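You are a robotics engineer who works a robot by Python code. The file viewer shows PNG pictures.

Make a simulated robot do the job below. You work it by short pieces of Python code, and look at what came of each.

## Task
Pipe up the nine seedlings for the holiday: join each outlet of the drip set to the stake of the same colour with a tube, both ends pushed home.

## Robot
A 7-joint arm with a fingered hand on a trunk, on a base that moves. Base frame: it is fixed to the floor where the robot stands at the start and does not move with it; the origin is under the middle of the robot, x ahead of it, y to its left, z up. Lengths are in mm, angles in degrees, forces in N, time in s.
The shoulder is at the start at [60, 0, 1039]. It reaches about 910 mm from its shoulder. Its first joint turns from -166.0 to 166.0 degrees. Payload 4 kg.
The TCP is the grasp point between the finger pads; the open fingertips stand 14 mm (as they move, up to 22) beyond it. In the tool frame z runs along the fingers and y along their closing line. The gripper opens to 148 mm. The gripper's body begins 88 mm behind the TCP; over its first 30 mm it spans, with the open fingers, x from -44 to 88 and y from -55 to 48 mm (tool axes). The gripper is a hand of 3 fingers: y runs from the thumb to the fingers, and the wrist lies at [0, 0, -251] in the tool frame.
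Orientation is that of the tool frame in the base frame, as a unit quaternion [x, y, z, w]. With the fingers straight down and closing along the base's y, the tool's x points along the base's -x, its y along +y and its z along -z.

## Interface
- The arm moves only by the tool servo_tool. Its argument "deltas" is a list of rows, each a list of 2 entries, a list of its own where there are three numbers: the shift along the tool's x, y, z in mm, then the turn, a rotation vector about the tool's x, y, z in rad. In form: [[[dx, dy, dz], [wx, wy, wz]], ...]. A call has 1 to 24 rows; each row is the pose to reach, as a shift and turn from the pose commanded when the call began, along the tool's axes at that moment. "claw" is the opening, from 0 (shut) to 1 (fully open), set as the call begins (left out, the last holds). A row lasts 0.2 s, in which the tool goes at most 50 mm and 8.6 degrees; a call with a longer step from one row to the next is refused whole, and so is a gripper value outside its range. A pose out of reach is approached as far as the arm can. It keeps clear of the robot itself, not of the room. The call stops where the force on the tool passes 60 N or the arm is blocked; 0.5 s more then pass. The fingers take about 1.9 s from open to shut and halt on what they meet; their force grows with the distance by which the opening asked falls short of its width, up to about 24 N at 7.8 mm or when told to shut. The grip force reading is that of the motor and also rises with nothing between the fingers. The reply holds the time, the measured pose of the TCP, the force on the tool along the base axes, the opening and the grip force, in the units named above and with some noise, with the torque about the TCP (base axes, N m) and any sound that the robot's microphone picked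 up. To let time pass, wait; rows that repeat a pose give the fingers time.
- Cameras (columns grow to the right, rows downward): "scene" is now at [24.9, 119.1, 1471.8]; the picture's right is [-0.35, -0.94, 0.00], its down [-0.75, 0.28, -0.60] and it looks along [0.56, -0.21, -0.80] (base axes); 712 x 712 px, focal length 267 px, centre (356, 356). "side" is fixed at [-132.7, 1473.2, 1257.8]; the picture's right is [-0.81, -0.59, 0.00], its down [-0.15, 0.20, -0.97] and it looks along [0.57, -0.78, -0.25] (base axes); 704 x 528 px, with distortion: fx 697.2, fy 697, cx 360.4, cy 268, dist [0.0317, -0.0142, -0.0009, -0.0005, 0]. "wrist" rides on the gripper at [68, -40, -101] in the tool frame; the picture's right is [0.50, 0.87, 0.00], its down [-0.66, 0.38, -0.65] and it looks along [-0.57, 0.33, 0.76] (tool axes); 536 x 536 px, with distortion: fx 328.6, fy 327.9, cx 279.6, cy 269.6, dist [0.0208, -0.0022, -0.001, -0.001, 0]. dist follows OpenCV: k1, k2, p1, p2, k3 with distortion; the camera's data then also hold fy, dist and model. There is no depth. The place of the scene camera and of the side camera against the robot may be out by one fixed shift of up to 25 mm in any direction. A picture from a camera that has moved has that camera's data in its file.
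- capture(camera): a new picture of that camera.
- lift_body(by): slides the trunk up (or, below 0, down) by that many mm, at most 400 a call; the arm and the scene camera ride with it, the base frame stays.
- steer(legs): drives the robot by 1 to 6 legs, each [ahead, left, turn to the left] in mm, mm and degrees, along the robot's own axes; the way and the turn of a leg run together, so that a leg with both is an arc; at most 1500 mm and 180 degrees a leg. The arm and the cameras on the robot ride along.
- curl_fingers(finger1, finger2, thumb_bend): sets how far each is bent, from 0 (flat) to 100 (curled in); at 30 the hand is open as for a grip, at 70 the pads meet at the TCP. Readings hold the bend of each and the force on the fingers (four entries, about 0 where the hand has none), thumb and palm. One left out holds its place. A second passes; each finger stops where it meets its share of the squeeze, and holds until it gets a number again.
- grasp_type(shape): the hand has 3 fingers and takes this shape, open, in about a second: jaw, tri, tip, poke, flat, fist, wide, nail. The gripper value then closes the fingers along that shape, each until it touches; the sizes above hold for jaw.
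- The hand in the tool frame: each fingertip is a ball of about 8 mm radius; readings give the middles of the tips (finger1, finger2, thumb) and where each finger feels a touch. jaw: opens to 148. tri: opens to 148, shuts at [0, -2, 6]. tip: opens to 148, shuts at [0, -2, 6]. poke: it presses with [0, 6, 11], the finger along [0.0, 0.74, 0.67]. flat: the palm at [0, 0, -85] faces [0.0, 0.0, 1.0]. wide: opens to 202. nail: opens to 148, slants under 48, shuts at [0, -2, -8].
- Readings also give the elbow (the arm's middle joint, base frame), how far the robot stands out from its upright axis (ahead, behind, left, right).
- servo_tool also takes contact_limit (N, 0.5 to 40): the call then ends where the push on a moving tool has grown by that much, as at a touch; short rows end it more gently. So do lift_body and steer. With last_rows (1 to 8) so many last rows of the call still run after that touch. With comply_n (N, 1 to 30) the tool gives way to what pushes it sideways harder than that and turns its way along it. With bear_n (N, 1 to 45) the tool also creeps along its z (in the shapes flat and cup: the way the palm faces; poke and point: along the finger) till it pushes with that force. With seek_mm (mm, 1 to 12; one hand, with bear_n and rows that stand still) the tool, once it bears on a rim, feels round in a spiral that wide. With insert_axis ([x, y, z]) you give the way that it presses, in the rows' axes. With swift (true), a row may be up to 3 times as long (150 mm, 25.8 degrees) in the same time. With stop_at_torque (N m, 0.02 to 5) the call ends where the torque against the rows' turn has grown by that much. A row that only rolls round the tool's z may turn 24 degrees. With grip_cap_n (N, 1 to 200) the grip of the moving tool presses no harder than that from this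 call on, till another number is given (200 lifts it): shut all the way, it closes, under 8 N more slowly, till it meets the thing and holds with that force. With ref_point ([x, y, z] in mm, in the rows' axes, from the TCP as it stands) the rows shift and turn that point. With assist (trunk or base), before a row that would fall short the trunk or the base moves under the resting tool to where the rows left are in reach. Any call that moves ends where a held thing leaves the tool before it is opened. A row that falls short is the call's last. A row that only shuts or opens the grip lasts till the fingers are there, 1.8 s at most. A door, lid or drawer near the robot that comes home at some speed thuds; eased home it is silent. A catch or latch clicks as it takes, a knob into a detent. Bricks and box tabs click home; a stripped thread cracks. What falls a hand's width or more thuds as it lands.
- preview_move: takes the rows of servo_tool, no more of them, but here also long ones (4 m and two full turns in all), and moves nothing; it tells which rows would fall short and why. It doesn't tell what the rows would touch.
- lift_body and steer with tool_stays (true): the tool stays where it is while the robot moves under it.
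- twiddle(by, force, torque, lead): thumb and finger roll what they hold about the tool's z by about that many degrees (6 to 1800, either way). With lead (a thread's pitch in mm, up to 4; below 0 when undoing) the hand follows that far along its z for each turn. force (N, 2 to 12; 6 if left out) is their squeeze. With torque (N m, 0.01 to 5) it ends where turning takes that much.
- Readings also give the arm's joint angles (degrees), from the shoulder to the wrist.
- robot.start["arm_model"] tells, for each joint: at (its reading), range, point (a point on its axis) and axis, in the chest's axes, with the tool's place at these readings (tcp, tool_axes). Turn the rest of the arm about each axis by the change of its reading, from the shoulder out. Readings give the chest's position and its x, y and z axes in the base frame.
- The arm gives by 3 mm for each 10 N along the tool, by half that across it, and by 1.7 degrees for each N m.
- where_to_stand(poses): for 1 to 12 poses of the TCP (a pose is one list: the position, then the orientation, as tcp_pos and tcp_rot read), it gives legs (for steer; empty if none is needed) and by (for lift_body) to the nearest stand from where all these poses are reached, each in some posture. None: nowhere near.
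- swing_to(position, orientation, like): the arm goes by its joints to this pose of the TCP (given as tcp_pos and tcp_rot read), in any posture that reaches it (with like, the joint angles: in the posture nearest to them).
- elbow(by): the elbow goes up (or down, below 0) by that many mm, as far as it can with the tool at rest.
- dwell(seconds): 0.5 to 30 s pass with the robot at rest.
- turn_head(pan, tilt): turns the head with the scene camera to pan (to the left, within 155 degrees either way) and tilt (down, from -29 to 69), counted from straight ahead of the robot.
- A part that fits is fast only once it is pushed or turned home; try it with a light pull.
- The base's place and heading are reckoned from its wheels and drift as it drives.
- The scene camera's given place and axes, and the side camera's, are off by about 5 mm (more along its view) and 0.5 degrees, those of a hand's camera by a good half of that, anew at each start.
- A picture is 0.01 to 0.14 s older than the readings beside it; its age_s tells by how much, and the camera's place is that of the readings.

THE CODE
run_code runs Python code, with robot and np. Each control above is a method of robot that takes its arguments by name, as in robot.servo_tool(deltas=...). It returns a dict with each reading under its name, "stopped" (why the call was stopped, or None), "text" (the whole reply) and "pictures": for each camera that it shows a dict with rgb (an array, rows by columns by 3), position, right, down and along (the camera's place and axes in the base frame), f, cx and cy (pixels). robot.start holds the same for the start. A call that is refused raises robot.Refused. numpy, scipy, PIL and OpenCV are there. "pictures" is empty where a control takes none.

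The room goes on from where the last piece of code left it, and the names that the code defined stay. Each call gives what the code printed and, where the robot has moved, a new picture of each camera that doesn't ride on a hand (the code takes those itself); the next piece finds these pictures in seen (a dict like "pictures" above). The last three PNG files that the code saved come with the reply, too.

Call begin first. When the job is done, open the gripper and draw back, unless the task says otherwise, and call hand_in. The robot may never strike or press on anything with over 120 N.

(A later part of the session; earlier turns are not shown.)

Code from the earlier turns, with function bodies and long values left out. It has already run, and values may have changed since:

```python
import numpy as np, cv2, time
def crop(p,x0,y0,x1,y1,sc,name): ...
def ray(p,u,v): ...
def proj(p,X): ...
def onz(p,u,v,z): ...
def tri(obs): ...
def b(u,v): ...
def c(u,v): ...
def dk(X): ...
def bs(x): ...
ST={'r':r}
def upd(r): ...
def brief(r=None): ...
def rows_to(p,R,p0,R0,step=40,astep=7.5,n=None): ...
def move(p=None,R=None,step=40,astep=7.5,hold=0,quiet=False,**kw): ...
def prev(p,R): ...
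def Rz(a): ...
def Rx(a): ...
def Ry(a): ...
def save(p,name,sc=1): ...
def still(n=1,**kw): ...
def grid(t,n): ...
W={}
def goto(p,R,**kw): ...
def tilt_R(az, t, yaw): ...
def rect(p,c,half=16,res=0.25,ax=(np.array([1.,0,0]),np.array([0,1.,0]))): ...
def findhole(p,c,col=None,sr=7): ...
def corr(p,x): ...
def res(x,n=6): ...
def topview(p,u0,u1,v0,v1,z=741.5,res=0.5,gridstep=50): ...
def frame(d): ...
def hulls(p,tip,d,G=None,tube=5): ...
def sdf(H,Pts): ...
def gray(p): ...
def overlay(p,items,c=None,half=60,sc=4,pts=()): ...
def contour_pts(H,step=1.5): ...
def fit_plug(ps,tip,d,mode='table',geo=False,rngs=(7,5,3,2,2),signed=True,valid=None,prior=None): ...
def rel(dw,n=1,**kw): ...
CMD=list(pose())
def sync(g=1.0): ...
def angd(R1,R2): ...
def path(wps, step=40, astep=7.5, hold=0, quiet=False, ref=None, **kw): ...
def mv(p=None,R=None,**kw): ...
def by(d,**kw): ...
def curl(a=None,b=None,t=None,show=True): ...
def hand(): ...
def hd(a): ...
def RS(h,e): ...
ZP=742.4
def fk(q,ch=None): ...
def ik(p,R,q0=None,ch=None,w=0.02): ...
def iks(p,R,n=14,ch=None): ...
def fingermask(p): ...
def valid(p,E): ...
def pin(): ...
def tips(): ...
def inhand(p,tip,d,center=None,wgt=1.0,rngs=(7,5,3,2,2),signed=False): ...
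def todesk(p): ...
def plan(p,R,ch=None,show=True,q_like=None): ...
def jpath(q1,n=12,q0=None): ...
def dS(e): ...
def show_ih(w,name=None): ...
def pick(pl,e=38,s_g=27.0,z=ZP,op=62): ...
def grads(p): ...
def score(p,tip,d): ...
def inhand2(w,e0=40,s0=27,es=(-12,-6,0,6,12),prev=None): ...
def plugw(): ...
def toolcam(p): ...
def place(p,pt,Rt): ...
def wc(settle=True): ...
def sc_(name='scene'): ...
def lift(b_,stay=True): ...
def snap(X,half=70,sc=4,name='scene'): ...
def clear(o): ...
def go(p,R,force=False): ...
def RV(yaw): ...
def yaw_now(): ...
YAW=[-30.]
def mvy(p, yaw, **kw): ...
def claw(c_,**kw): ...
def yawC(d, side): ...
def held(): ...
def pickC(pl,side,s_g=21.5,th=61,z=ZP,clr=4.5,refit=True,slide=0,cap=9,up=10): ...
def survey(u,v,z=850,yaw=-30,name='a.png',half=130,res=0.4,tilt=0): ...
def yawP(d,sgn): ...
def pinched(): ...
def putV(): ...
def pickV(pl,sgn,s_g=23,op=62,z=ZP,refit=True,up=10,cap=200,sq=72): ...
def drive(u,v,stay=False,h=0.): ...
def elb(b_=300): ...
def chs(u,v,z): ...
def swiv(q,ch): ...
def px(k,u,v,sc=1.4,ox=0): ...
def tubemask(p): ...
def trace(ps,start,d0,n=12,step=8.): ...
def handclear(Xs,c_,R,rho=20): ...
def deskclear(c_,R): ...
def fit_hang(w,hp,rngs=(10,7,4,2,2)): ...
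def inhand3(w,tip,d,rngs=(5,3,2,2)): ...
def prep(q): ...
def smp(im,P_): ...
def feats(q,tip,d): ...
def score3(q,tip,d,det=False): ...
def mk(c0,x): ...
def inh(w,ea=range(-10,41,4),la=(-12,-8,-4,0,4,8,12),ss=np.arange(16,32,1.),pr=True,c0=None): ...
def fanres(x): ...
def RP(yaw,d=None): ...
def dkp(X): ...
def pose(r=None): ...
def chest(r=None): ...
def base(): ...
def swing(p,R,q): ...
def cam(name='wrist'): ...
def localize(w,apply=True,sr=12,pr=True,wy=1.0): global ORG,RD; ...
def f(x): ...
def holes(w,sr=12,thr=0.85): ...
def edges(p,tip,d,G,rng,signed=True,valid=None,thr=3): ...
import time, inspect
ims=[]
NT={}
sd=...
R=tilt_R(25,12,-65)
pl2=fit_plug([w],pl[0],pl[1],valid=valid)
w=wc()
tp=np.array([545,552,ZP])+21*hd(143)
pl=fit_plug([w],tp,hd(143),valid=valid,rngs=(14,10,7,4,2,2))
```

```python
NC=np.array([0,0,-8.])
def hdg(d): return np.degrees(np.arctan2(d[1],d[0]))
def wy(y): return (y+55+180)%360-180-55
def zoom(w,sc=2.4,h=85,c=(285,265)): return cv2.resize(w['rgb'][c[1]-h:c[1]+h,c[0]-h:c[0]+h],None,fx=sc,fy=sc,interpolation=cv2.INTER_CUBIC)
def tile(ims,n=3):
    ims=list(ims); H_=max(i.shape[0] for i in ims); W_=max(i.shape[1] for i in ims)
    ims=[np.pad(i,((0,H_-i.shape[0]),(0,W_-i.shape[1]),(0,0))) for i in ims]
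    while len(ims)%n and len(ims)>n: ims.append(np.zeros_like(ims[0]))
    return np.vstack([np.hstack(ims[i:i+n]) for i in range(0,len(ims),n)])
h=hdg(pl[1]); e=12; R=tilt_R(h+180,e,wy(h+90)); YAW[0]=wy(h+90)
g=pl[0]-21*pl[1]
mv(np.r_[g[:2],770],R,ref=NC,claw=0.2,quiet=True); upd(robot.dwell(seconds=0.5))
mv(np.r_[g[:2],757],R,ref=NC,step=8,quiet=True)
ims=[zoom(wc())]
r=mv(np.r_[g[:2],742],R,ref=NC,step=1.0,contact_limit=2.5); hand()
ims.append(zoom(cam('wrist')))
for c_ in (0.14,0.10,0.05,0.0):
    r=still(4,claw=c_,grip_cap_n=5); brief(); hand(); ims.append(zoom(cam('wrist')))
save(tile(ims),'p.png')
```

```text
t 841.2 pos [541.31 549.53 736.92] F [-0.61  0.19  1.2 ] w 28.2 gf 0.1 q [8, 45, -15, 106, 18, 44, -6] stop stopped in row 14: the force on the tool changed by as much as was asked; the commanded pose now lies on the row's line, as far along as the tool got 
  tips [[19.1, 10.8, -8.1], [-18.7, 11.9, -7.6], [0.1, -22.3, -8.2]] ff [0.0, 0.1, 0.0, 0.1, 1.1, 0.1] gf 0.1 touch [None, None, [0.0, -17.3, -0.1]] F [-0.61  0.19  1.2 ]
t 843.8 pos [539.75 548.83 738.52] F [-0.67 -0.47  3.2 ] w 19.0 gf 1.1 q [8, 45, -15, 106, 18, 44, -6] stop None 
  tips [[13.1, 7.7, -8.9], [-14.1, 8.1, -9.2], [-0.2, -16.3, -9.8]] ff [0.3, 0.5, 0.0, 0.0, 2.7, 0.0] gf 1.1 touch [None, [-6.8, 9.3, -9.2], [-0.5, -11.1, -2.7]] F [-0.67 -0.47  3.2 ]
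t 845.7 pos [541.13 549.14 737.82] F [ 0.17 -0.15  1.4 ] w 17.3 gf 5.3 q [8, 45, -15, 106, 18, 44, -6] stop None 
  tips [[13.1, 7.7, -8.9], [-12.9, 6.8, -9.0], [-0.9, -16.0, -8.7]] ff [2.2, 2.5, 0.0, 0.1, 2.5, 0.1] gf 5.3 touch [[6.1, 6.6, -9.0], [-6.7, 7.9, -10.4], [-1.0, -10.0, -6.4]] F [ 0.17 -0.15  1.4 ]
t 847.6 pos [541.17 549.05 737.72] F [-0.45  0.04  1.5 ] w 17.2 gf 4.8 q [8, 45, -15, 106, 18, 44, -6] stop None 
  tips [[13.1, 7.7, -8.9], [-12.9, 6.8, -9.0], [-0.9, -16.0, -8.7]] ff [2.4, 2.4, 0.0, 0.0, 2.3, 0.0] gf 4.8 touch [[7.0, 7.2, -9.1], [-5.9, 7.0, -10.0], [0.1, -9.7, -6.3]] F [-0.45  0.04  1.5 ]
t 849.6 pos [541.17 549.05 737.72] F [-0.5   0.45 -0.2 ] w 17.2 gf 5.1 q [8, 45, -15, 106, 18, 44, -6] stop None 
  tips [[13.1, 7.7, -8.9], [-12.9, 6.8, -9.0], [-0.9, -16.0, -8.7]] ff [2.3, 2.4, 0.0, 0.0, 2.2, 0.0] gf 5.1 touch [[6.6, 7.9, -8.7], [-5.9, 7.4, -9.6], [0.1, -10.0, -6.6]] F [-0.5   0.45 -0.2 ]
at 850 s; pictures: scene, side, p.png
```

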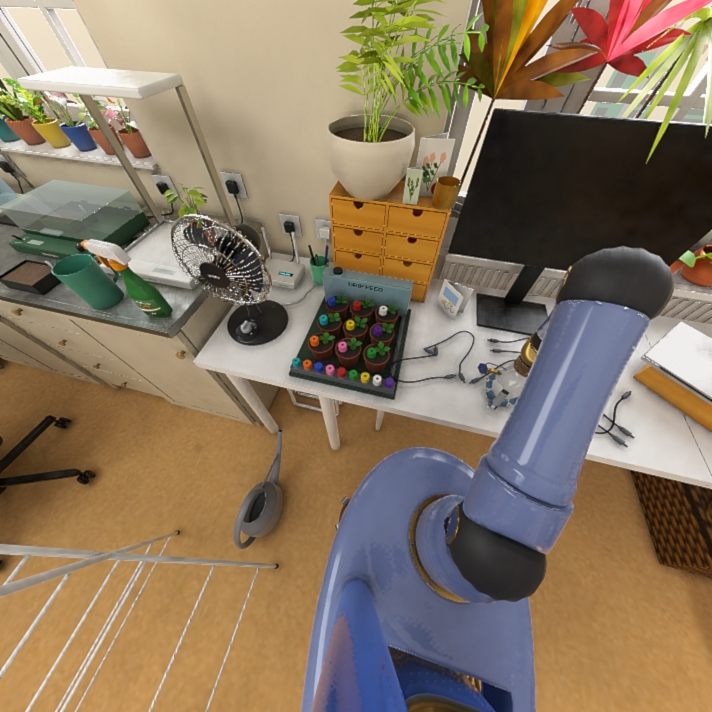

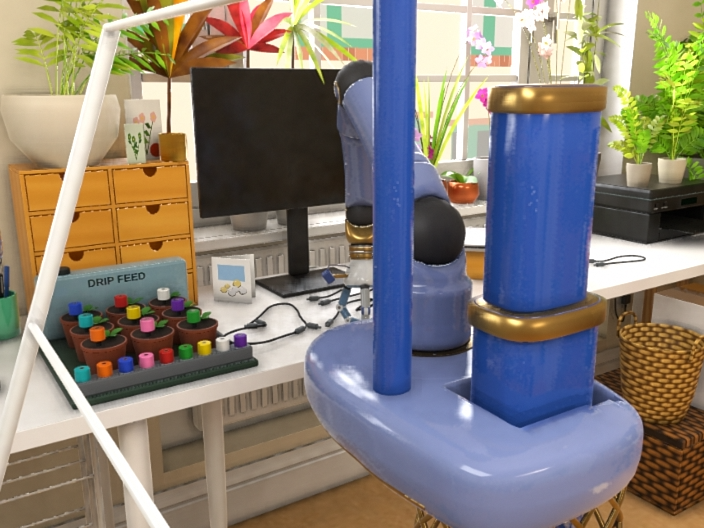

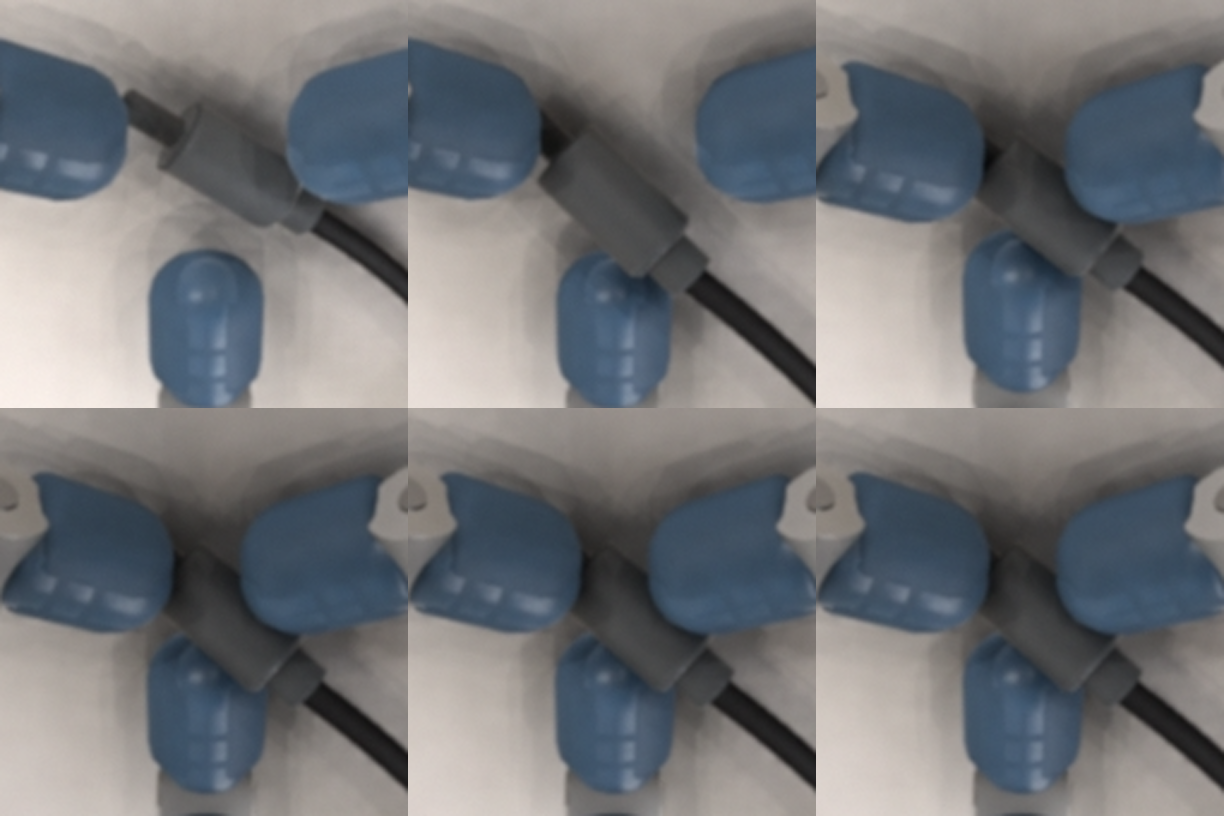

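```python
def tw(X,R_=None):
    p,R=pose(); return p+R@np.array(X)
def fitin(w,t0,d0,rngs=(7,5,3,2,2)):
    q=toolcam(w); q['fm']=cv2.dilate(fingermask(w).astype(np.uint8),np.ones((1,1)))>0
    o=fit_plug([q],t0,d0,mode='free',valid=valid,signed=False,rngs=rngs); return o,q
sync()
ims=[]
w=cam('wrist'); a=np.radians(33); d0=np.array([0,-np.cos(a),np.sin(a)]); t0=np.array([0,7.5,-10.5])+d0*25
o,q=fitin(w,t0,d0); print(o); ims.append(overlay(q,[o[:2]],c=(285,255),half=60,sc=3.4)); 
by([0,0,15],step=4); hand()
w=cam('wrist'); ims.append(overlay(toolcam(w),[o[:2]],c=(285,255),half=60,sc=3.4))
for cap in (8,12):
    still(5,claw=0,grip_cap_n=cap); brief(); hand(); w=cam('wrist'); ims.append(overlay(toolcam(w),[o[:2]],c=(285,255),half=60,sc=3.4))
save(tile(ims,2),'p.png')
```

```text
(array([ -3.65, -11.83,   9.42]), array([-0.02, -0.84,  0.55]), array([10.8 , 32.3 , 38.6 ,  2.75,  6.4 ,  4.2 ]), (0.05, [31]))
t 851.0 pos [539.88 547.38 752.82] F [ 0.34 -0.62 -0.3 ] w 16.6 gf 5.3 q [8, 43, -16, 106, 18, 45, -6] stop None 
  tips [[13.1, 7.7, -8.9], [-12.9, 6.8, -9.0], [0.3, -15.8, -9.1]] ff [2.7, 2.9, 0.0, 0.1, 1.6, 0.0] gf 5.3 touch [[7.1, 7.1, -8.4], [-7.1, 6.6, -10.2], [-0.5, -8.7, -7.9]] F [ 0.34 -0.62 -0.3 ]
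t 853.4 pos [539.98 547.41 752.42] F [-1.18  0.29 -0.4 ] w 16.5 gf 8.1 q [8, 43, -16, 106, 18, 45, -6] stop None 
  tips [[11.5, 7.8, -10.0], [-12.8, 7.6, -10.5], [-0.1, -14.0, -9.9]] ff [4.9, 5.1, 0.0, 0.1, 2.9, 0.1] gf 8.1 touch [[6.0, 7.4, -8.6], [-5.9, 6.0, -10.4], [0.1, -8.7, -6.7]] F [-1.18  0.29 -0.4 ]
t 855.3 pos [539.98 547.41 752.42] F [-0.04  0.09  0.2 ] w 15.3 gf 12.5 q [8, 43, -16, 106, 18, 45, -6] stop None 
  tips [[11.5, 7.8, -10.0], [-12.8, 7.6, -10.5], [-0.1, -13.0, -11.0]] ff [8.7, 8.3, 0.0, 0.0, 4.7, 0.0] gf 12.5 touch [[5.6, 7.3, -8.5], [-5.6, 7.1, -9.7], [-0.6, -7.9, -4.8]] F [-0.04  0.09  0.2 ]
at 856 s; pictures: scene, side, p.png
```

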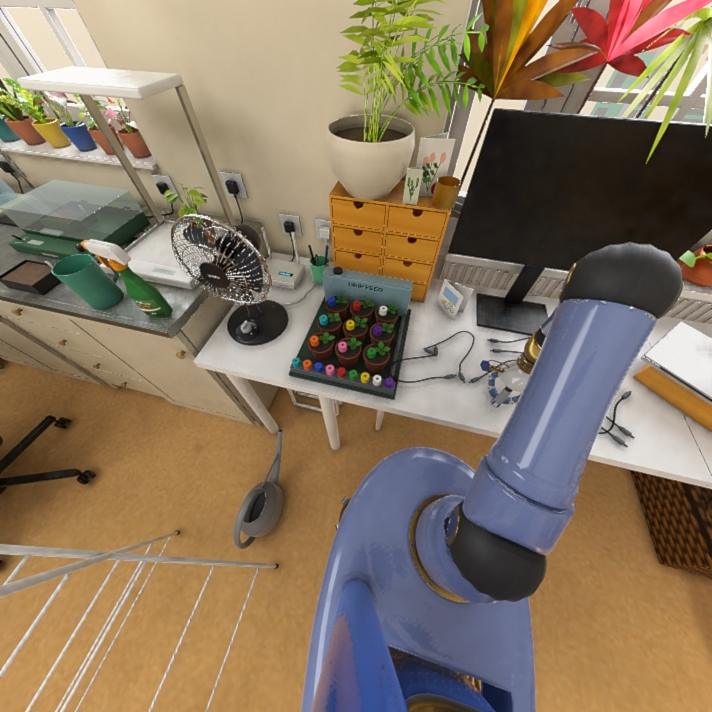

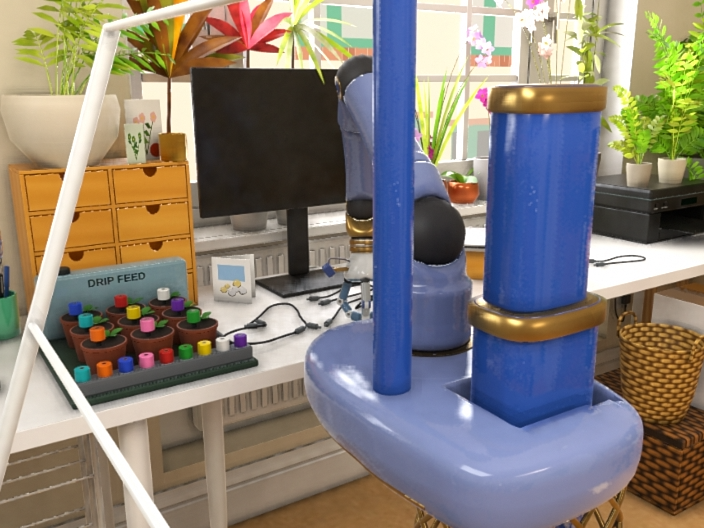

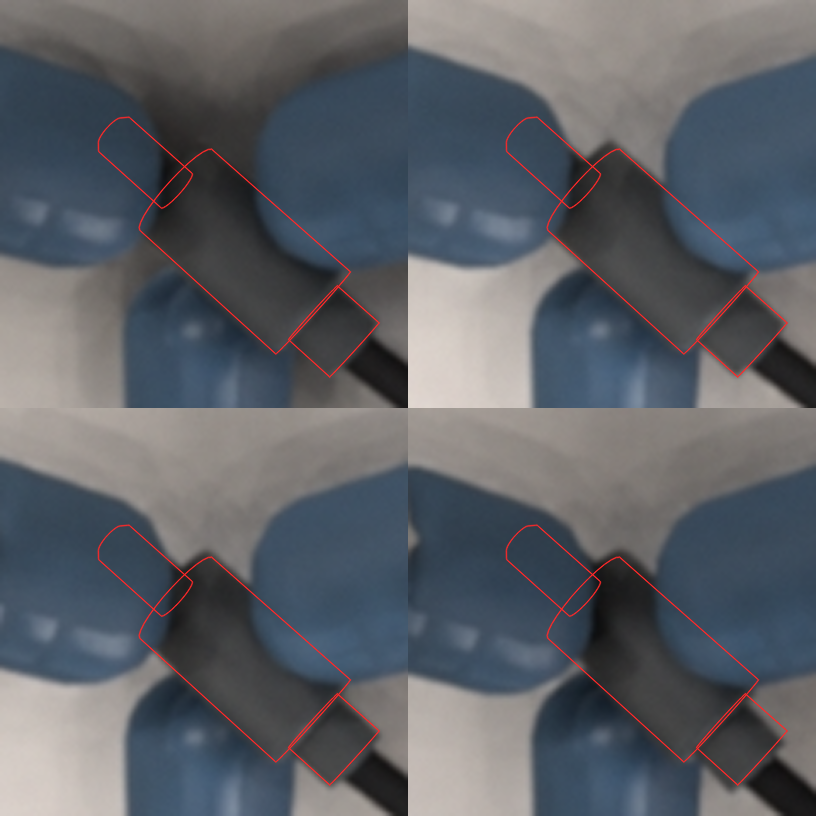

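```python
still(3,claw=0,grip_cap_n=6)
upd(robot.dwell(seconds=10)); hand()
r=by([0,0,-16],step=2,contact_limit=2); 
claw(0.25); by([0,0,50],step=15,quiet=True)
upd(robot.grasp_type(shape='jaw')); still(1,grip_cap_n=200)
for b_ in (56,62,66,68,68.5,69,70,68.5,66):
    curl(b_,b_,min(b_,62),show=False); T=tips(); print(b_,ST['r']['bend'],T.tolist(),ST['r']['finger forces'])
curl(62,62,56)
w=wc(); pl=fit_plug([w],pl[0],pl[1],valid=valid,rngs=(10,7,4,2,2)); print(pl)
save(np.hstack([overlay(w,[pl[:2]],half=67,sc=4),w['rgb']]),'p.png')
```

```text
tips [[12.8, 7.4, -8.9], [-13.5, 7.5, -9.2], [0.3, -15.9, -8.8]] ff [3.0, 3.2, 0.0, 0.0, 1.8, 0.1] gf 6.3 touch [[5.9, 7.4, -9.5], [-6.9, 7.2, -9.3], [0.7, -9.0, -5.9]] F [-0.4   0.49 -0.2 ]
t 874.3 pos [540.65 549.28 738.12] F [0.65 0.25 0.9 ] w 16.1 gf 6.2 q [8, 45, -15, 106, 18, 44, -6] stop stopped in row 8: the force on the tool changed by as much as was asked; the commanded pose now lies on the row's line, as far along as the tool got 
56 [51.0, 51.0, 56.0] [[36.1, 21.2, 9.0], [-35.8, 21.1, 8.9], [-0.2, -42.4, 9.0]] [0.1, 0.1, 0.1, 0.0, 0.1, 0.1]
62 [62.0, 62.0, 61.0] [[20.6, 12.2, 5.8], [-20.4, 11.7, 5.9], [-0.1, -22.7, 6.0]] [0.0, 0.0, 0.0, 0.0, 0.0, 0.0]
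66 [66.0, 66.0, 61.0] [[12.3, 8.6, 6.1], [-12.8, 7.9, 5.8], [-0.1, -22.7, 6.0]] [0.1, 0.1, 0.0, 0.0, 0.0, 0.1]
68 [68.0, 68.0, 61.0] [[9.9, 5.7, 5.9], [-10.0, 6.3, 6.4], [-0.1, -22.7, 6.0]] [0.1, 0.1, 0.1, 0.0, 0.0, 0.1]
68.5 [68.0, 68.0, 61.0] [[9.9, 5.7, 5.9], [-10.0, 6.3, 6.4], [-0.1, -22.7, 6.0]] [0.1, 0.1, 0.0, 0.0, 0.1, 0.0]
69 [69.0, 69.0, 61.0] [[8.3, 5.3, 6.0], [-8.2, 5.3, 5.5], [-0.1, -22.7, 6.0]] [0.0, 0.0, 0.0, 0.0, 0.1, 0.1]
70 [70.0, 70.0, 62.0] [[6.5, 3.6, 6.0], [-8.7, 4.4, 5.9], [-0.1, -22.7, 6.0]] [0.1, 0.1, 0.1, 0.0, 0.0, 0.0]
68.5 [68.0, 68.0, 62.0] [[10.5, 6.0, 5.7], [-10.8, 5.7, 6.6], [-0.1, -22.7, 6.0]] [0.1, 0.1, 0.1, 0.0, 0.0, 0.1]
66 [66.0, 66.0, 61.0] [[13.8, 7.8, 6.2], [-13.1, 8.4, 5.9], [-0.1, -22.7, 6.0]] [0.0, 0.1, 0.0, 0.0, 0.1, 0.0]
  tips [[20.1, 12.1, 6.0], [-20.7, 12.3, 6.0], [0.0, -34.1, 6.0]] ff [0.0, 0.0, 0.0, 0.0, 0.1, 0.0] gf 0.0 touch None F [0.32 0.01 0.1 ]
(array([528.13, 555.71, 742.4 ]), array([-0.87,  0.49,  0.  ]), array([10.8 , 32.3 , 38.6 ,  2.75,  6.4 ,  4.2 ]), (0.02, [82]))
at 891 s; pictures: scene, side, p.png
```

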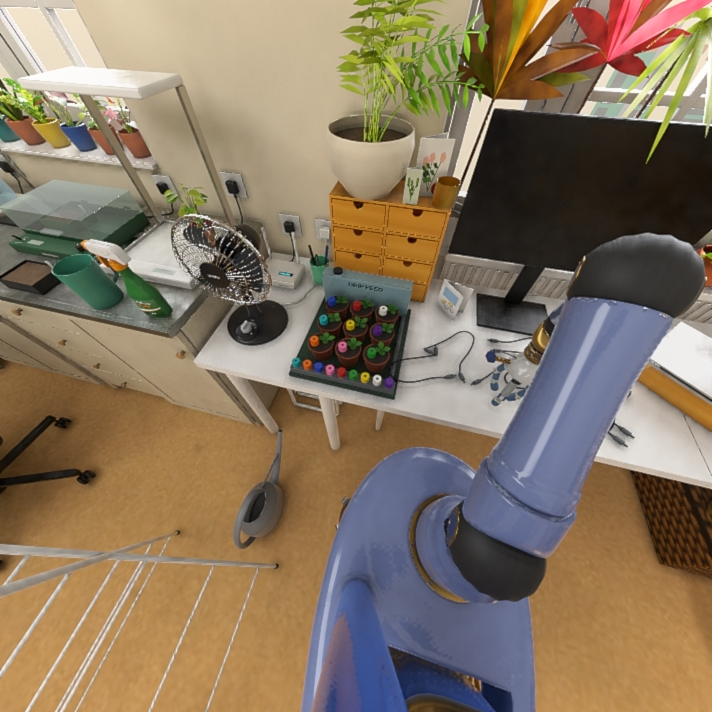

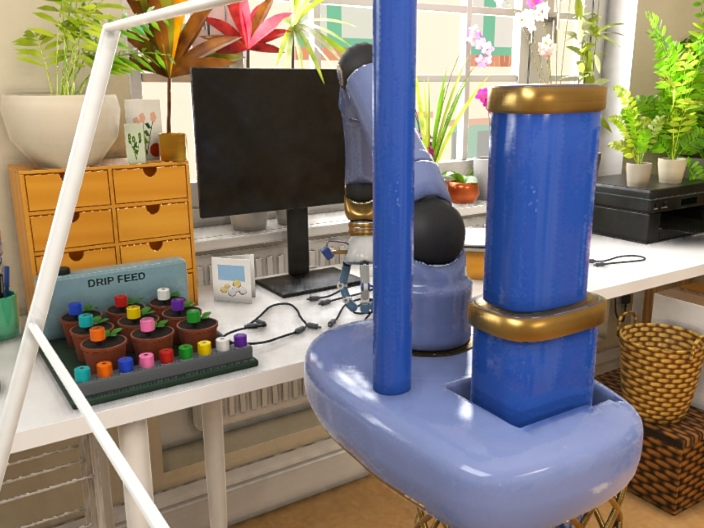

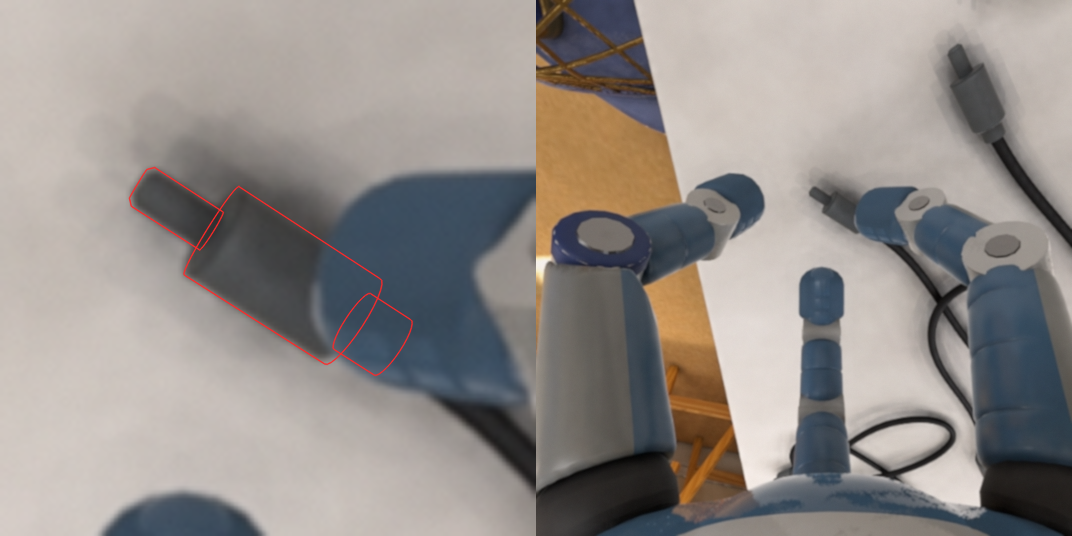

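```python
h=hdg(pl[1]); e=7.5; R=tilt_R(h+180,e,wy(h+90)); TH=np.array([0,-34.,6])
g=pl[0]-4*pl[1]
mv(np.r_[g[:2],764],R,ref=TH,step=15,quiet=True)
w=wc(); p2=fit_plug([w],pl[0],pl[1],valid=valid,rngs=(5,4,2,2)); print(p2[0]-pl[0],p2[3])
ims=[zoom(w,2,100,(285,235))]
g=p2[0]-4*p2[1]
mv(np.r_[g[:2],757],R,ref=TH,step=5,quiet=True)
r=mv(np.r_[g[:2],745],R,ref=TH,step=1.0,contact_limit=3); hand(); print([tw(t)[2].round(1) for t in tips()])
ims.append(zoom(cam('wrist'),2,100,(285,235)))
curl(69,69); upd(robot.dwell(seconds=0.5)); hand(); ims.append(zoom(cam('wrist'),2,100,(285,235)))
save(tile(ims),'p.png')
```

```text
[ 0.09 -0.08  0.  ] (0.24, [111])
t 895.6 pos [560.64 537.15 751.72] F [-0.07  0.19  1.6 ] w 33.7 gf 0.6 q [8, 43, -16, 105, 17, 42, -5] stop stopped in row 10: the force on the tool changed by as much as was asked; the commanded pose now lies on the row's line, as far along as the tool got 
  tips [[19.2, 10.6, 5.9], [-20.3, 11.2, 5.6], [0.3, -33.2, 6.1]] ff [0.1, 0.0, 0.0, 0.0, 1.3, 0.0] gf 0.6 touch [None, None, [0.0, -32.1, 12.7]] F [-0.07  0.19  1.6 ]
[np.float64(744.3), np.float64(744.7), np.float64(750.2)]
  tips [[10.0, 5.1, 6.1], [-7.8, 6.0, 5.2], [0.1, -34.2, 6.0]] ff [1.2, 1.1, 0.1, 0.1, 3.2, 0.1] gf 2.5 touch [[5.6, 1.8, 9.2], [-3.0, 2.2, 8.6], [0.3, -34.8, 14.0]] F [-0.53  0.55  3.6 ]
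  tips [[4.4, 5.8, 6.7], [-15.1, 3.1, 8.0], [0.2, -36.8, 6.9]] ff [0.3, 3.0, 0.0, 0.1, 0.6, 0.1] gf 1.9 touch [None, [-12.9, 7.2, 16.6], [0.5, -35.5, 13.6]] F [-1.81 -0.59  5.1 ]
at 900 s; pictures: scene, side, p.png
```

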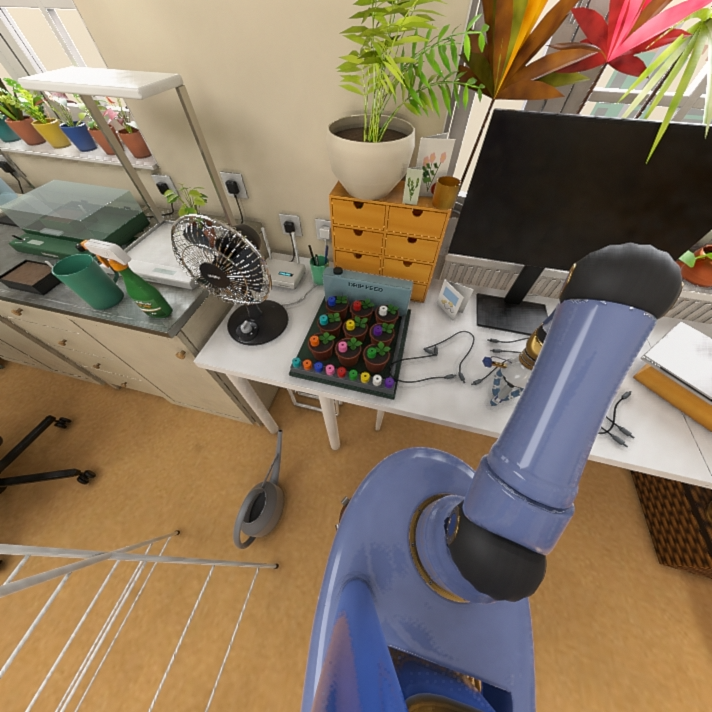

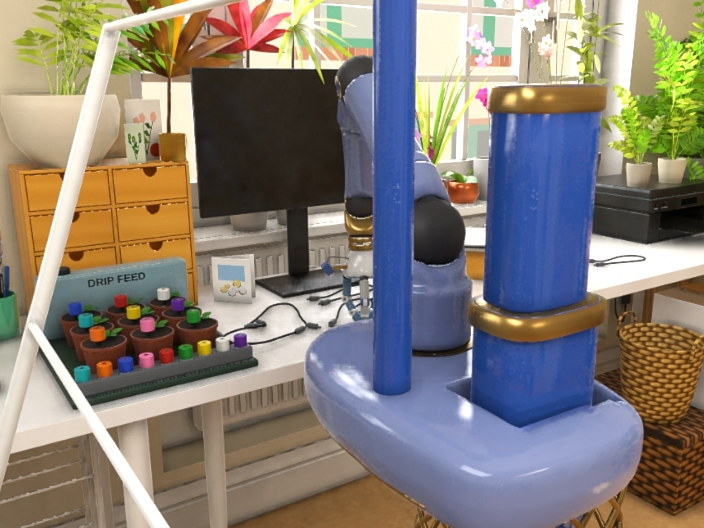

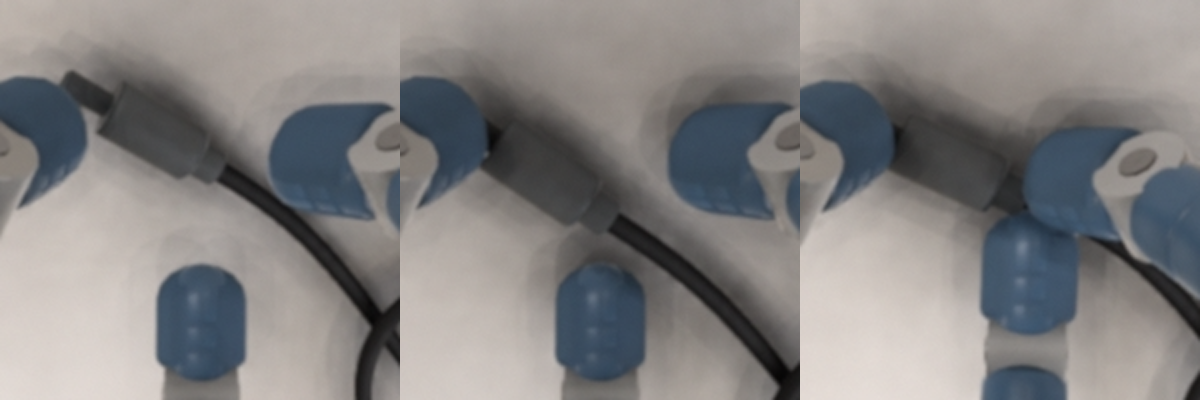

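```python
sync(); by([0,0,3],step=3,quiet=True); curl(62,62,54,show=False); by([0,0,18],step=8,quiet=True)
w=wc(); pl=fit_plug([w],p2[0],p2[1],valid=valid,rngs=(8,5,4,2,2)); print(pl[0]-p2[0],pl[3]); hand()
P0=CMD[0].copy()
# measure desk touch height of the fork, on free desk
by([-40,-40,0],quiet=True); curl(69,69,show=False)
for b_ in (69,63):
    curl(b_,b_,show=False)
    r=mv(np.r_[CMD[0][:2],758],step=8,quiet=True)
    r=mv(np.r_[CMD[0][:2],746],step=0.8,contact_limit=1.5); upd(robot.dwell(seconds=0.5)); hand(); print([tw(t)[2].round(1) for t in tips()])
    by([0,0,10],quiet=True)
mv(np.r_[CMD[0][:2],P0[2]],quiet=True); mv(P0,quiet=True); curl(62,62)
save(overlay(w,[pl[:2]],half=67,sc=4),'p.png')
```

```text
t 900.7 pos [560.38 536.73 754.62] F [-0.29 -1.18  0.4 ] w 25.8 gf 0.3 q [8, 43, -16, 105, 17, 43, -5] stop stopped in row 1: the held thing left the tool; the commanded pose is now the measured one 
[-0.67  0.12  0.  ] (0.23, [121])
  tips [[20.4, 9.7, 5.3], [-19.2, 11.6, 6.3], [-0.4, -37.0, 5.7]] ff [0.0, 0.0, 0.1, 0.0, 0.0, 0.1] gf 0.1 touch None F [0.14 0.48 0.4 ]
t 909.8 pos [521.32 495.66 752.52] F [0.3  0.33 1.7 ] w 27.8 gf 0.9 q [14, 41, -16, 110, 17, 40, -12] stop stopped in row 11: the force on the tool changed by as much as was asked; the commanded pose now lies on the row's line, as far along as the tool got 
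  tips [[9.3, 4.4, 4.9], [-9.6, 4.9, 5.5], [-0.4, -37.0, 5.7]] ff [0.0, 0.0, 0.0, 0.1, 0.1, 0.0] gf 0.0 touch None F [-0.43 -0.27 -0.6 ]
[np.float64(744.2), np.float64(743.7), np.float64(749.1)]
t 914.5 pos [520.55 496.54 751.62] F [-0.5   0.45  2.4 ] w 35.8 gf 1.3 q [14, 41, -16, 110, 17, 40, -12] stop stopped in row 9: the force on the tool changed by as much as was asked; the commanded pose now lies on the row's line, as far along as the tool got 
  tips [[19.2, 12.9, 6.5], [-17.7, 9.9, 5.5], [-0.1, -38.2, 5.4]] ff [1.4, 0.0, 0.1, 0.0, 0.0, 0.1] gf 0.8 touch [[15.3, 15.1, 14.8], None, None] F [0.32 0.01 1.1 ]
[np.float64(744.3), np.float64(745.8), np.float64(752.3)]
  tips [[18.9, 11.5, 6.5], [-19.8, 11.9, 6.4], [-0.1, -38.2, 5.4]] ff [0.1, 0.1, 0.1, 0.0, 0.0, 0.0] gf 0.1 touch None F [-0.57 -0.75  0.2 ]
at 918 s; pictures: scene, side, p.png
```

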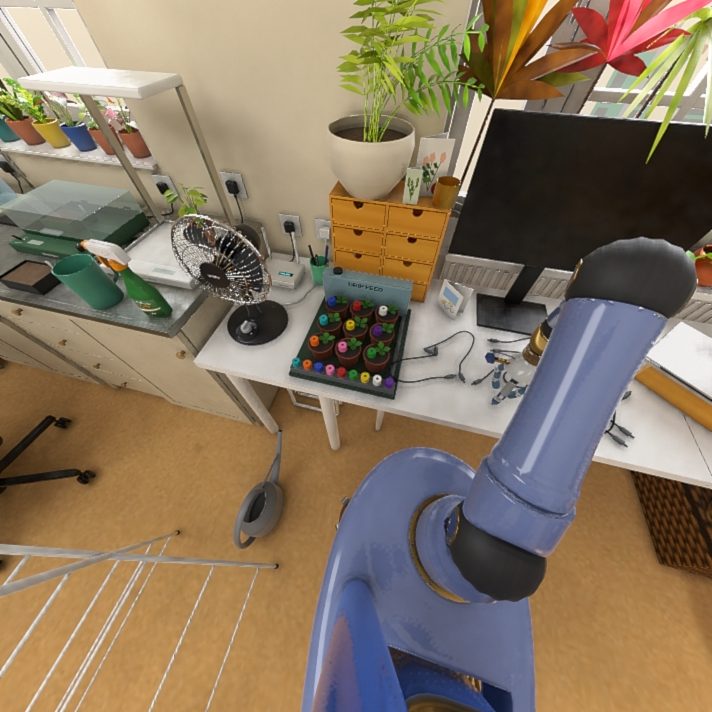

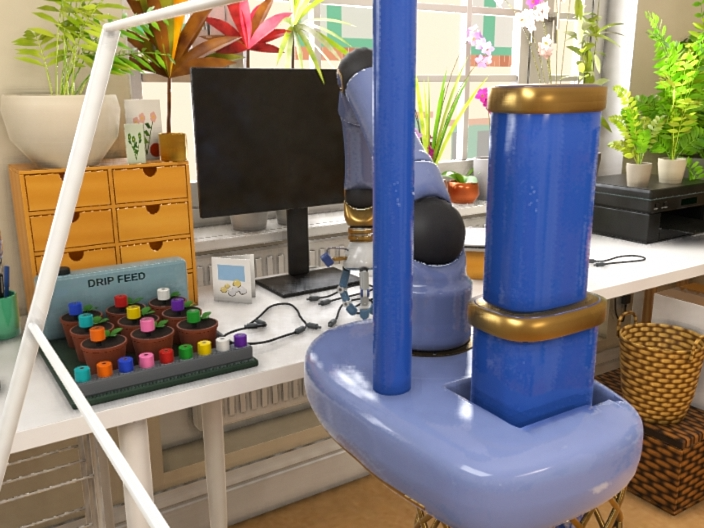

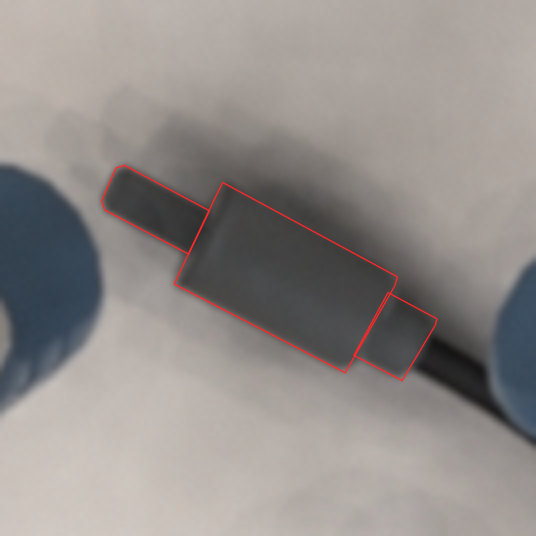

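```python
def Z2(w): return zoom(w,2,100,(270,235))
def tiltfit(w,pl):
    # tilt of plug about front edge
    best=[]
    for th in (10,19):
        d=np.r_[pl[1][:2]*np.cos(np.radians(th)),-np.sin(np.radians(th))]; up=np.r_[pl[1][:2]*np.sin(np.radians(th)),np.cos(np.radians(th))]
        f=pl[0]-10.8*pl[1]-[0,0,6.4]; best.append((f+6.4*up+10.8*d,d))
    return best
h=hdg(pl[1]); e=4.5; R=tilt_R(h+180,e,wy(h+90)); TH=np.array([0,-37.8,5.7])
g=pl[0]+1.0*pl[1]
mv(np.r_[g[:2],757],R,ref=TH,step=5,quiet=True)
w=wc(); p2=fit_plug([w],pl[0],pl[1],valid=valid,rngs=(5,4,2,2)); print(p2[0]-pl[0],p2[3]); g=p2[0]+1.0*p2[1]
ims=[overlay(w,[p2[:2]],c=(255,225),half=67,sc=3)]
r=mv(np.r_[g[:2],755],R,ref=TH,step=1.0,quiet=True)
r=mv(np.r_[g[:2],745],R,ref=TH,step=0.8,contact_limit=1.5); hand(); print([tw(t)[2].round(1) for t in tips()])
w=wc(); ims.append(overlay(w,tiltfit(w,p2)[1:],c=(255,225),half=67,sc=3)); hand()
curl(69,69); w=wc(); hand(); ims.append(overlay(w,tiltfit(w,p2)[1:],c=(255,225),half=67,sc=3))
save(tile(ims),'p.png')
```

```text
[ 0.64 -0.51  0.  ] (0.23, [47])
t 923.2 pos [561.88 538.38 752.02] F [0.41 0.05 0.5 ] w 36.9 gf 0.0 q [8, 41, -14, 108, 16, 37, -7] stop stopped in row 10: the force on the tool changed by as much as was asked; the commanded pose now lies on the row's line, as far along as the tool got 
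  tips [[18.9, 11.5, 6.5], [-19.8, 11.9, 6.4], [0.0, -37.4, 5.5]] ff [0.0, 0.2, 0.0, 0.0, 0.6, 0.1] gf 0.0 touch [None, None, [1.9, -34.3, 11.1]] F [0.41 0.05 0.5 ]
[np.float64(744.6), np.float64(744.7), np.float64(749.5)]
  tips [[18.9, 11.5, 6.5], [-19.8, 11.9, 6.4], [0.0, -36.7, 6.7]] ff [0.0, 0.4, 0.0, 0.0, 0.0, 0.0] gf 0.2 touch [None, [-17.1, 15.2, 15.0], None] F [-0.01 -0.54  0.5 ]
  tips [[10.0, 4.2, 6.8], [-5.2, 1.7, 5.6], [0.0, -38.5, 5.9]] ff [0.4, 0.6, 0.0, 0.0, 0.0, 0.0] gf 0.3 touch [[6.4, 0.9, 7.6], [0.8, -0.5, 8.4], None] F [-0.65  0.29 -0.1 ]
  tips [[8.6, 5.1, 6.2], [-9.4, 5.6, 6.0], [0.0, -38.5, 5.9]] ff [0.1, 0.0, 0.1, 0.0, 0.2, 0.0] gf 0.5 touch None F [0.36 0.46 0.2 ]
at 926 s; pictures: scene, side, p.png
```

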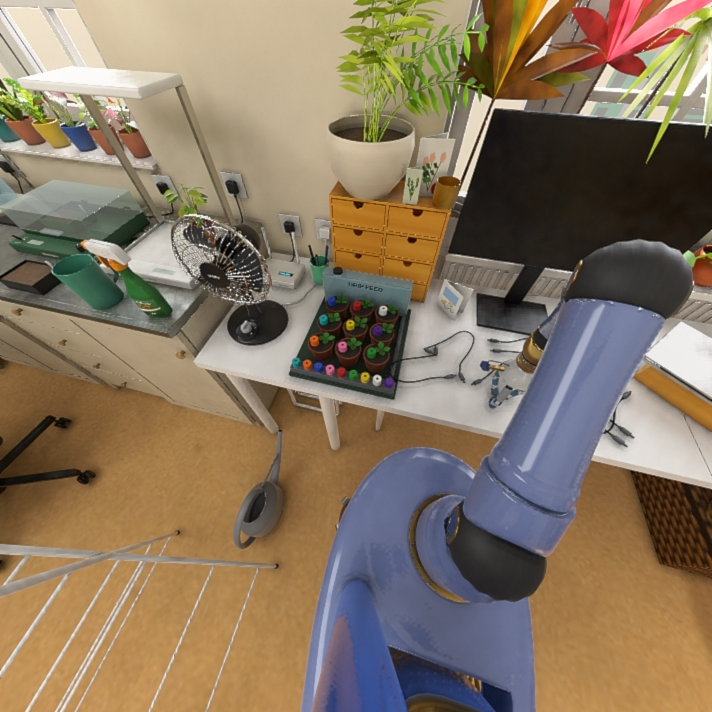

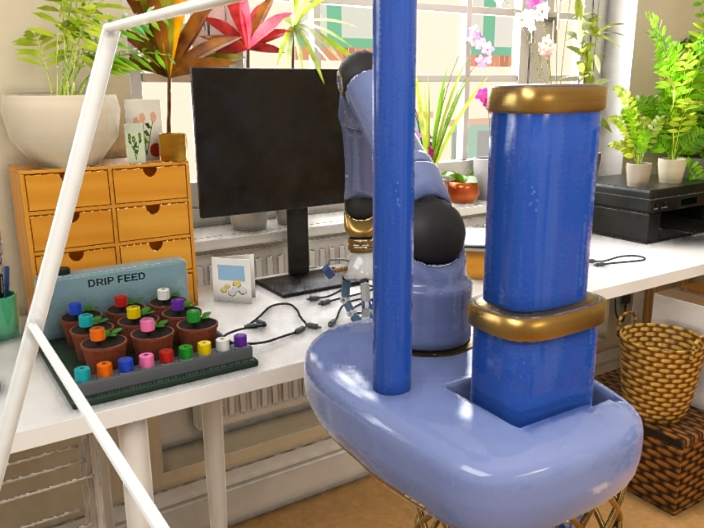

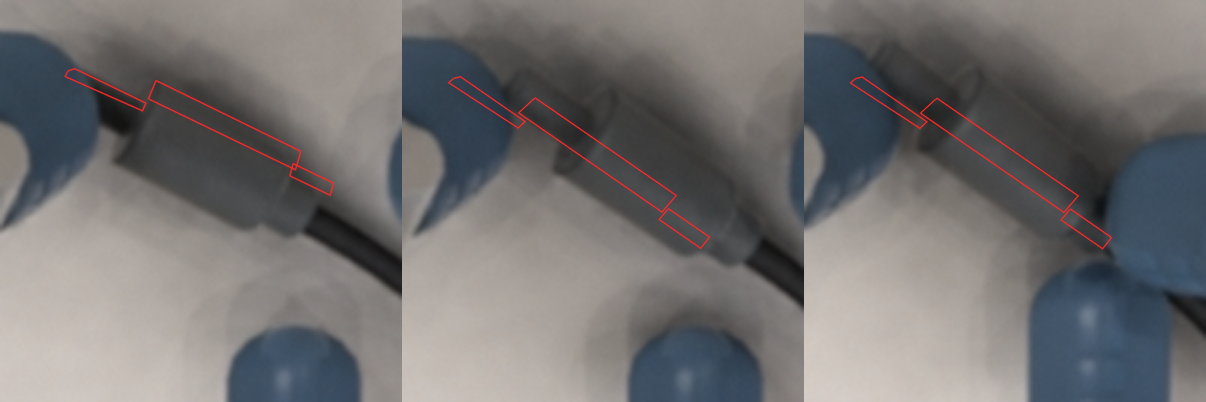

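```python
t0=time.time()
curl(62,62,show=False); sync(); by([0,0,60],step=20,quiet=True); print('wall',time.time()-t0); brief()
```

```text
wall 3.099346876144409
t 928.3 pos [562.04 537.69 811.92] F [-0.52 -0.31 -0.4 ] w 37.5 gf 0.1 q [6, 34, -17, 109, 14, 44, -5] stop None
at 928 s; pictures: scene, side
```

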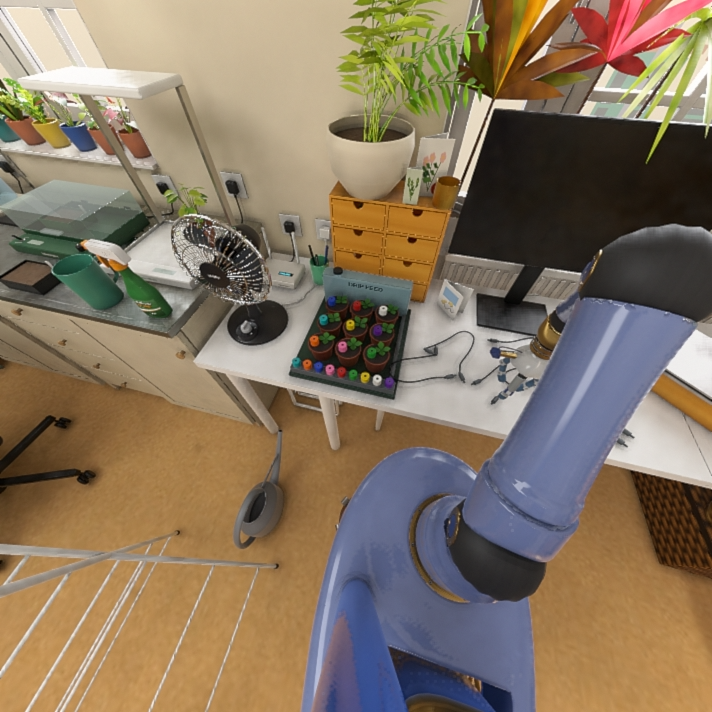

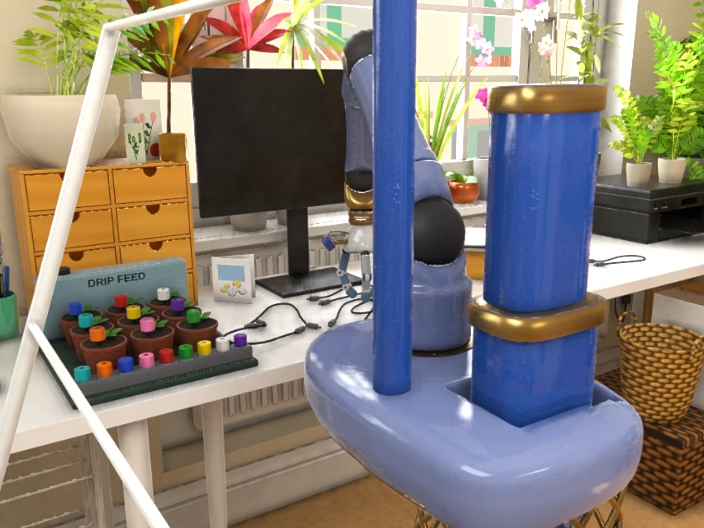

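```python
TH=np.linspace(0,2*np.pi,28,endpoint=False)
def refit(pl,rngs=(10,7,4,2,2),w=None):
    w=wc() if w is None else w
    p2=fit_plug([w],pl[0],pl[1],valid=valid,rngs=rngs); return p2,w
def pickN(pl,side,s_g,e,cap=5,up=15,c0=0.2,pr=True):
    h=hdg(pl[1]); yaw=yawC(pl[1],side); g=pl[0]-s_g*pl[1]; ref=np.array([0,-4.,-8])
    mvy(np.r_[g[:2],775],yaw,quiet=True,claw=0.3)
    p2,w=refit(pl); 
    if pr: print('refit',p2[0]-pl[0],p2[3])
    h=hdg(p2[1]); yaw=yawC(p2[1],side); R=tilt_R(h+180,e,yaw); g=p2[0]-s_g*p2[1]
    mv(np.r_[g[:2],762],R,ref=ref,quiet=True,claw=c0,step=10,hold=2)
    mv(np.r_[g[:2],753],R,ref=ref,quiet=True,step=5)
    r=path([(np.r_[g[:2],741],R)],ref=ref,step=1.0,contact_limit=2.0,quiet=True)
    ims=[zoom(cam('wrist'),1.8)]
    still(8,claw=0,grip_cap_n=cap,bear_n=2); sync(); ims.append(zoom(cam('wrist'),1.8)); hand()
    by([0,0,up],step=4,quiet=True); ims.append(zoom(cam('wrist'),1.8)); hand()
    upd(robot.dwell(seconds=3)); ims.append(zoom(cam('wrist'),1.8)); hand()
    return p2,ims
upd(robot.grasp_type(shape='nail')); claw(0.3)
out=[]
pl=p2
for s_g,e in ((21.5,6),):
    pl,ims=pickN(pl,+1,s_g,e); out+=ims
save(tile(out,4),'p.png')
```

```text
refit [0.76 3.45 0.  ] (0.12, [114])
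t 941.3 pos [546.93 549.12 737.02] F [-0.08 -0.35  0.6 ] w 27.8 gf 0.1 q [24, 41, 5, 111, -3, 34, -70] stop stopped in row 12: the force on the tool changed by as much as was asked; the commanded pose now lies on the row's line, as far along as the tool got 
  tips [[9.5, 7.0, -9.5], [-11.6, 8.0, -8.5], [0.5, -15.9, -7.9]] ff [2.1, 3.5, 0.0, 0.0, 5.8, 0.1] gf 3.5 touch [[9.2, 0.8, -7.8], [-9.8, 3.7, -7.9], [-1.9, -9.7, -5.9]] F [ 0.64 -0.83  2.6 ]
  tips [[9.5, 7.0, -9.5], [-11.6, 8.0, -8.5], [0.5, -15.9, -7.9]] ff [2.2, 2.6, 0.0, 0.0, 3.8, 0.0] gf 3.3 touch [[9.5, 1.4, -6.7], [-9.9, 3.2, -7.7], [0.7, -10.3, -7.4]] F [ 0.81 -0.44  0.2 ]
  tips [[9.5, 7.0, -9.5], [-11.6, 8.0, -8.5], [0.5, -15.9, -7.9]] ff [1.5, 2.9, 0.0, 0.0, 3.5, 0.0] gf 3.8 touch [[9.6, 1.9, -7.8], [-10.4, 2.4, -8.2], [1.2, -10.4, -7.1]] F [0.08 0.35 0.1 ]
at 949 s; pictures: scene, side, p.png
```

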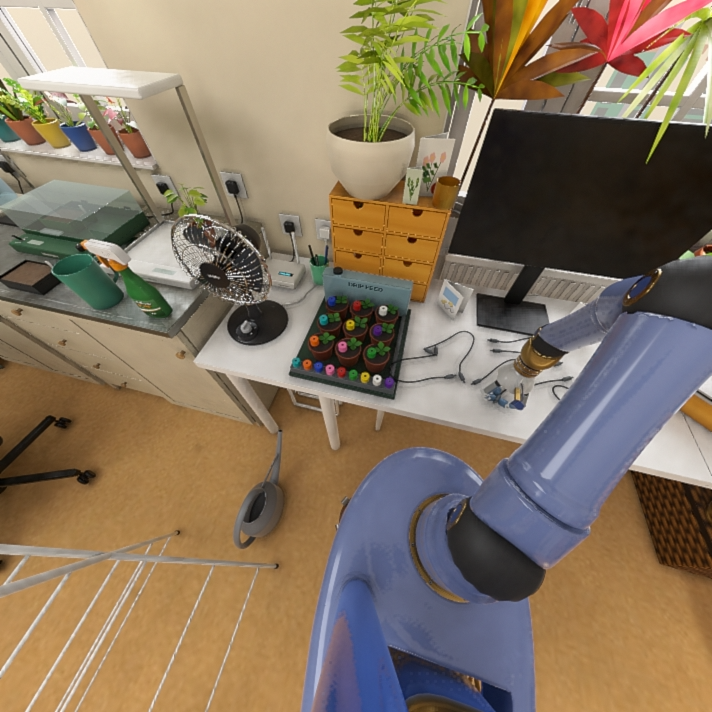

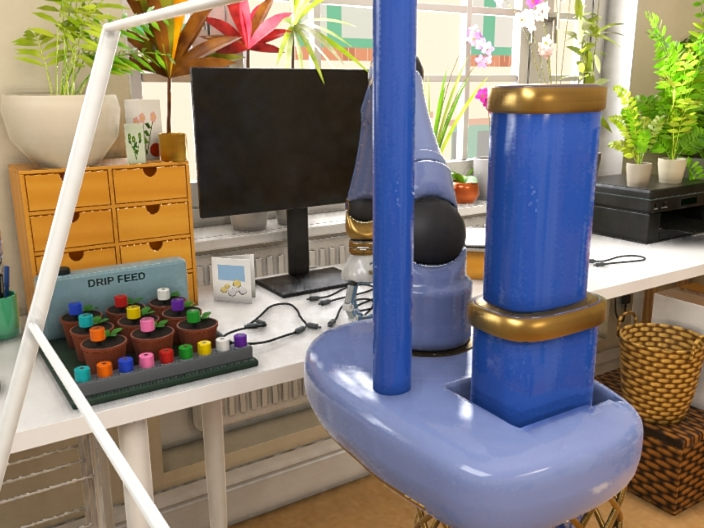

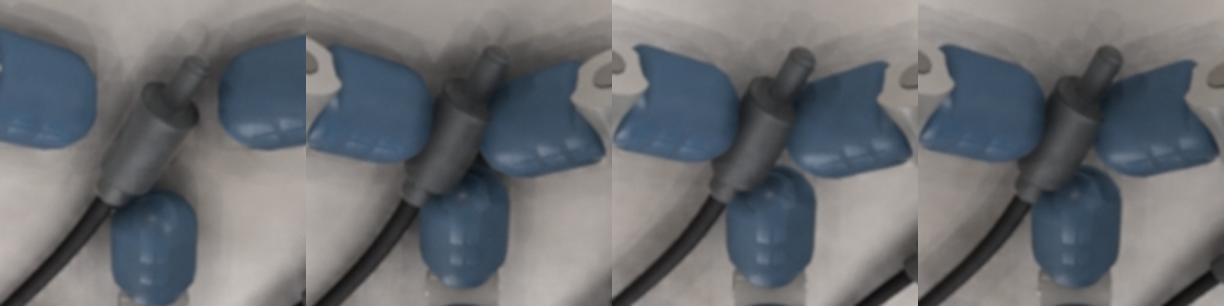

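```python
out=[]
by([0,0,8],step=4,quiet=True)
for cap in (8,12,16,22):
    still(10,claw=0,grip_cap_n=cap); hand(); out.append(zoom(cam('wrist'),1.8))
    if not held(): break
save(tile(out,4),'p.png')
```

```text
tips [[9.5, 7.0, -9.5], [-11.6, 8.0, -8.5], [0.5, -15.9, -7.9]] ff [3.0, 3.8, 0.0, 0.0, 5.2, 0.0] gf 5.9 touch [[9.0, 1.3, -7.2], [-8.8, 2.5, -7.6], [1.1, -9.5, -6.8]] F [-0.27  0.43  1.  ]
  tips [[9.2, 7.8, -9.0], [-11.2, 8.6, -10.0], [0.2, -14.9, -8.2]] ff [5.9, 6.1, 0.0, 0.1, 8.7, 0.1] gf 8.9 touch [[7.9, 1.1, -5.9], [-7.7, 2.2, -8.6], [0.8, -9.9, -6.7]] F [-0.61  0.19  0.5 ]
  tips [[8.5, 6.6, -9.8], [-9.5, 8.5, -10.4], [0.2, -14.9, -8.2]] ff [7.3, 8.3, 0.0, 0.0, 10.8, 0.1] gf 12.1 touch [[7.1, 1.3, -6.2], [-8.5, 2.8, -8.8], [0.6, -10.4, -8.1]] F [-0.04  0.09 -1.1 ]
  tips [[7.0, 7.3, -10.2], [-9.5, 8.5, -10.4], [0.2, -14.9, -8.2]] ff [10.1, 12.1, 0.1, 0.0, 15.0, 0.0] gf 15.1 touch [[5.0, 0.8, -6.0], [-7.4, 2.4, -6.3], [0.8, -9.6, -7.0]] F [-0.77 -0.51 -0.2 ]
at 959 s; pictures: scene, side, p.png
```

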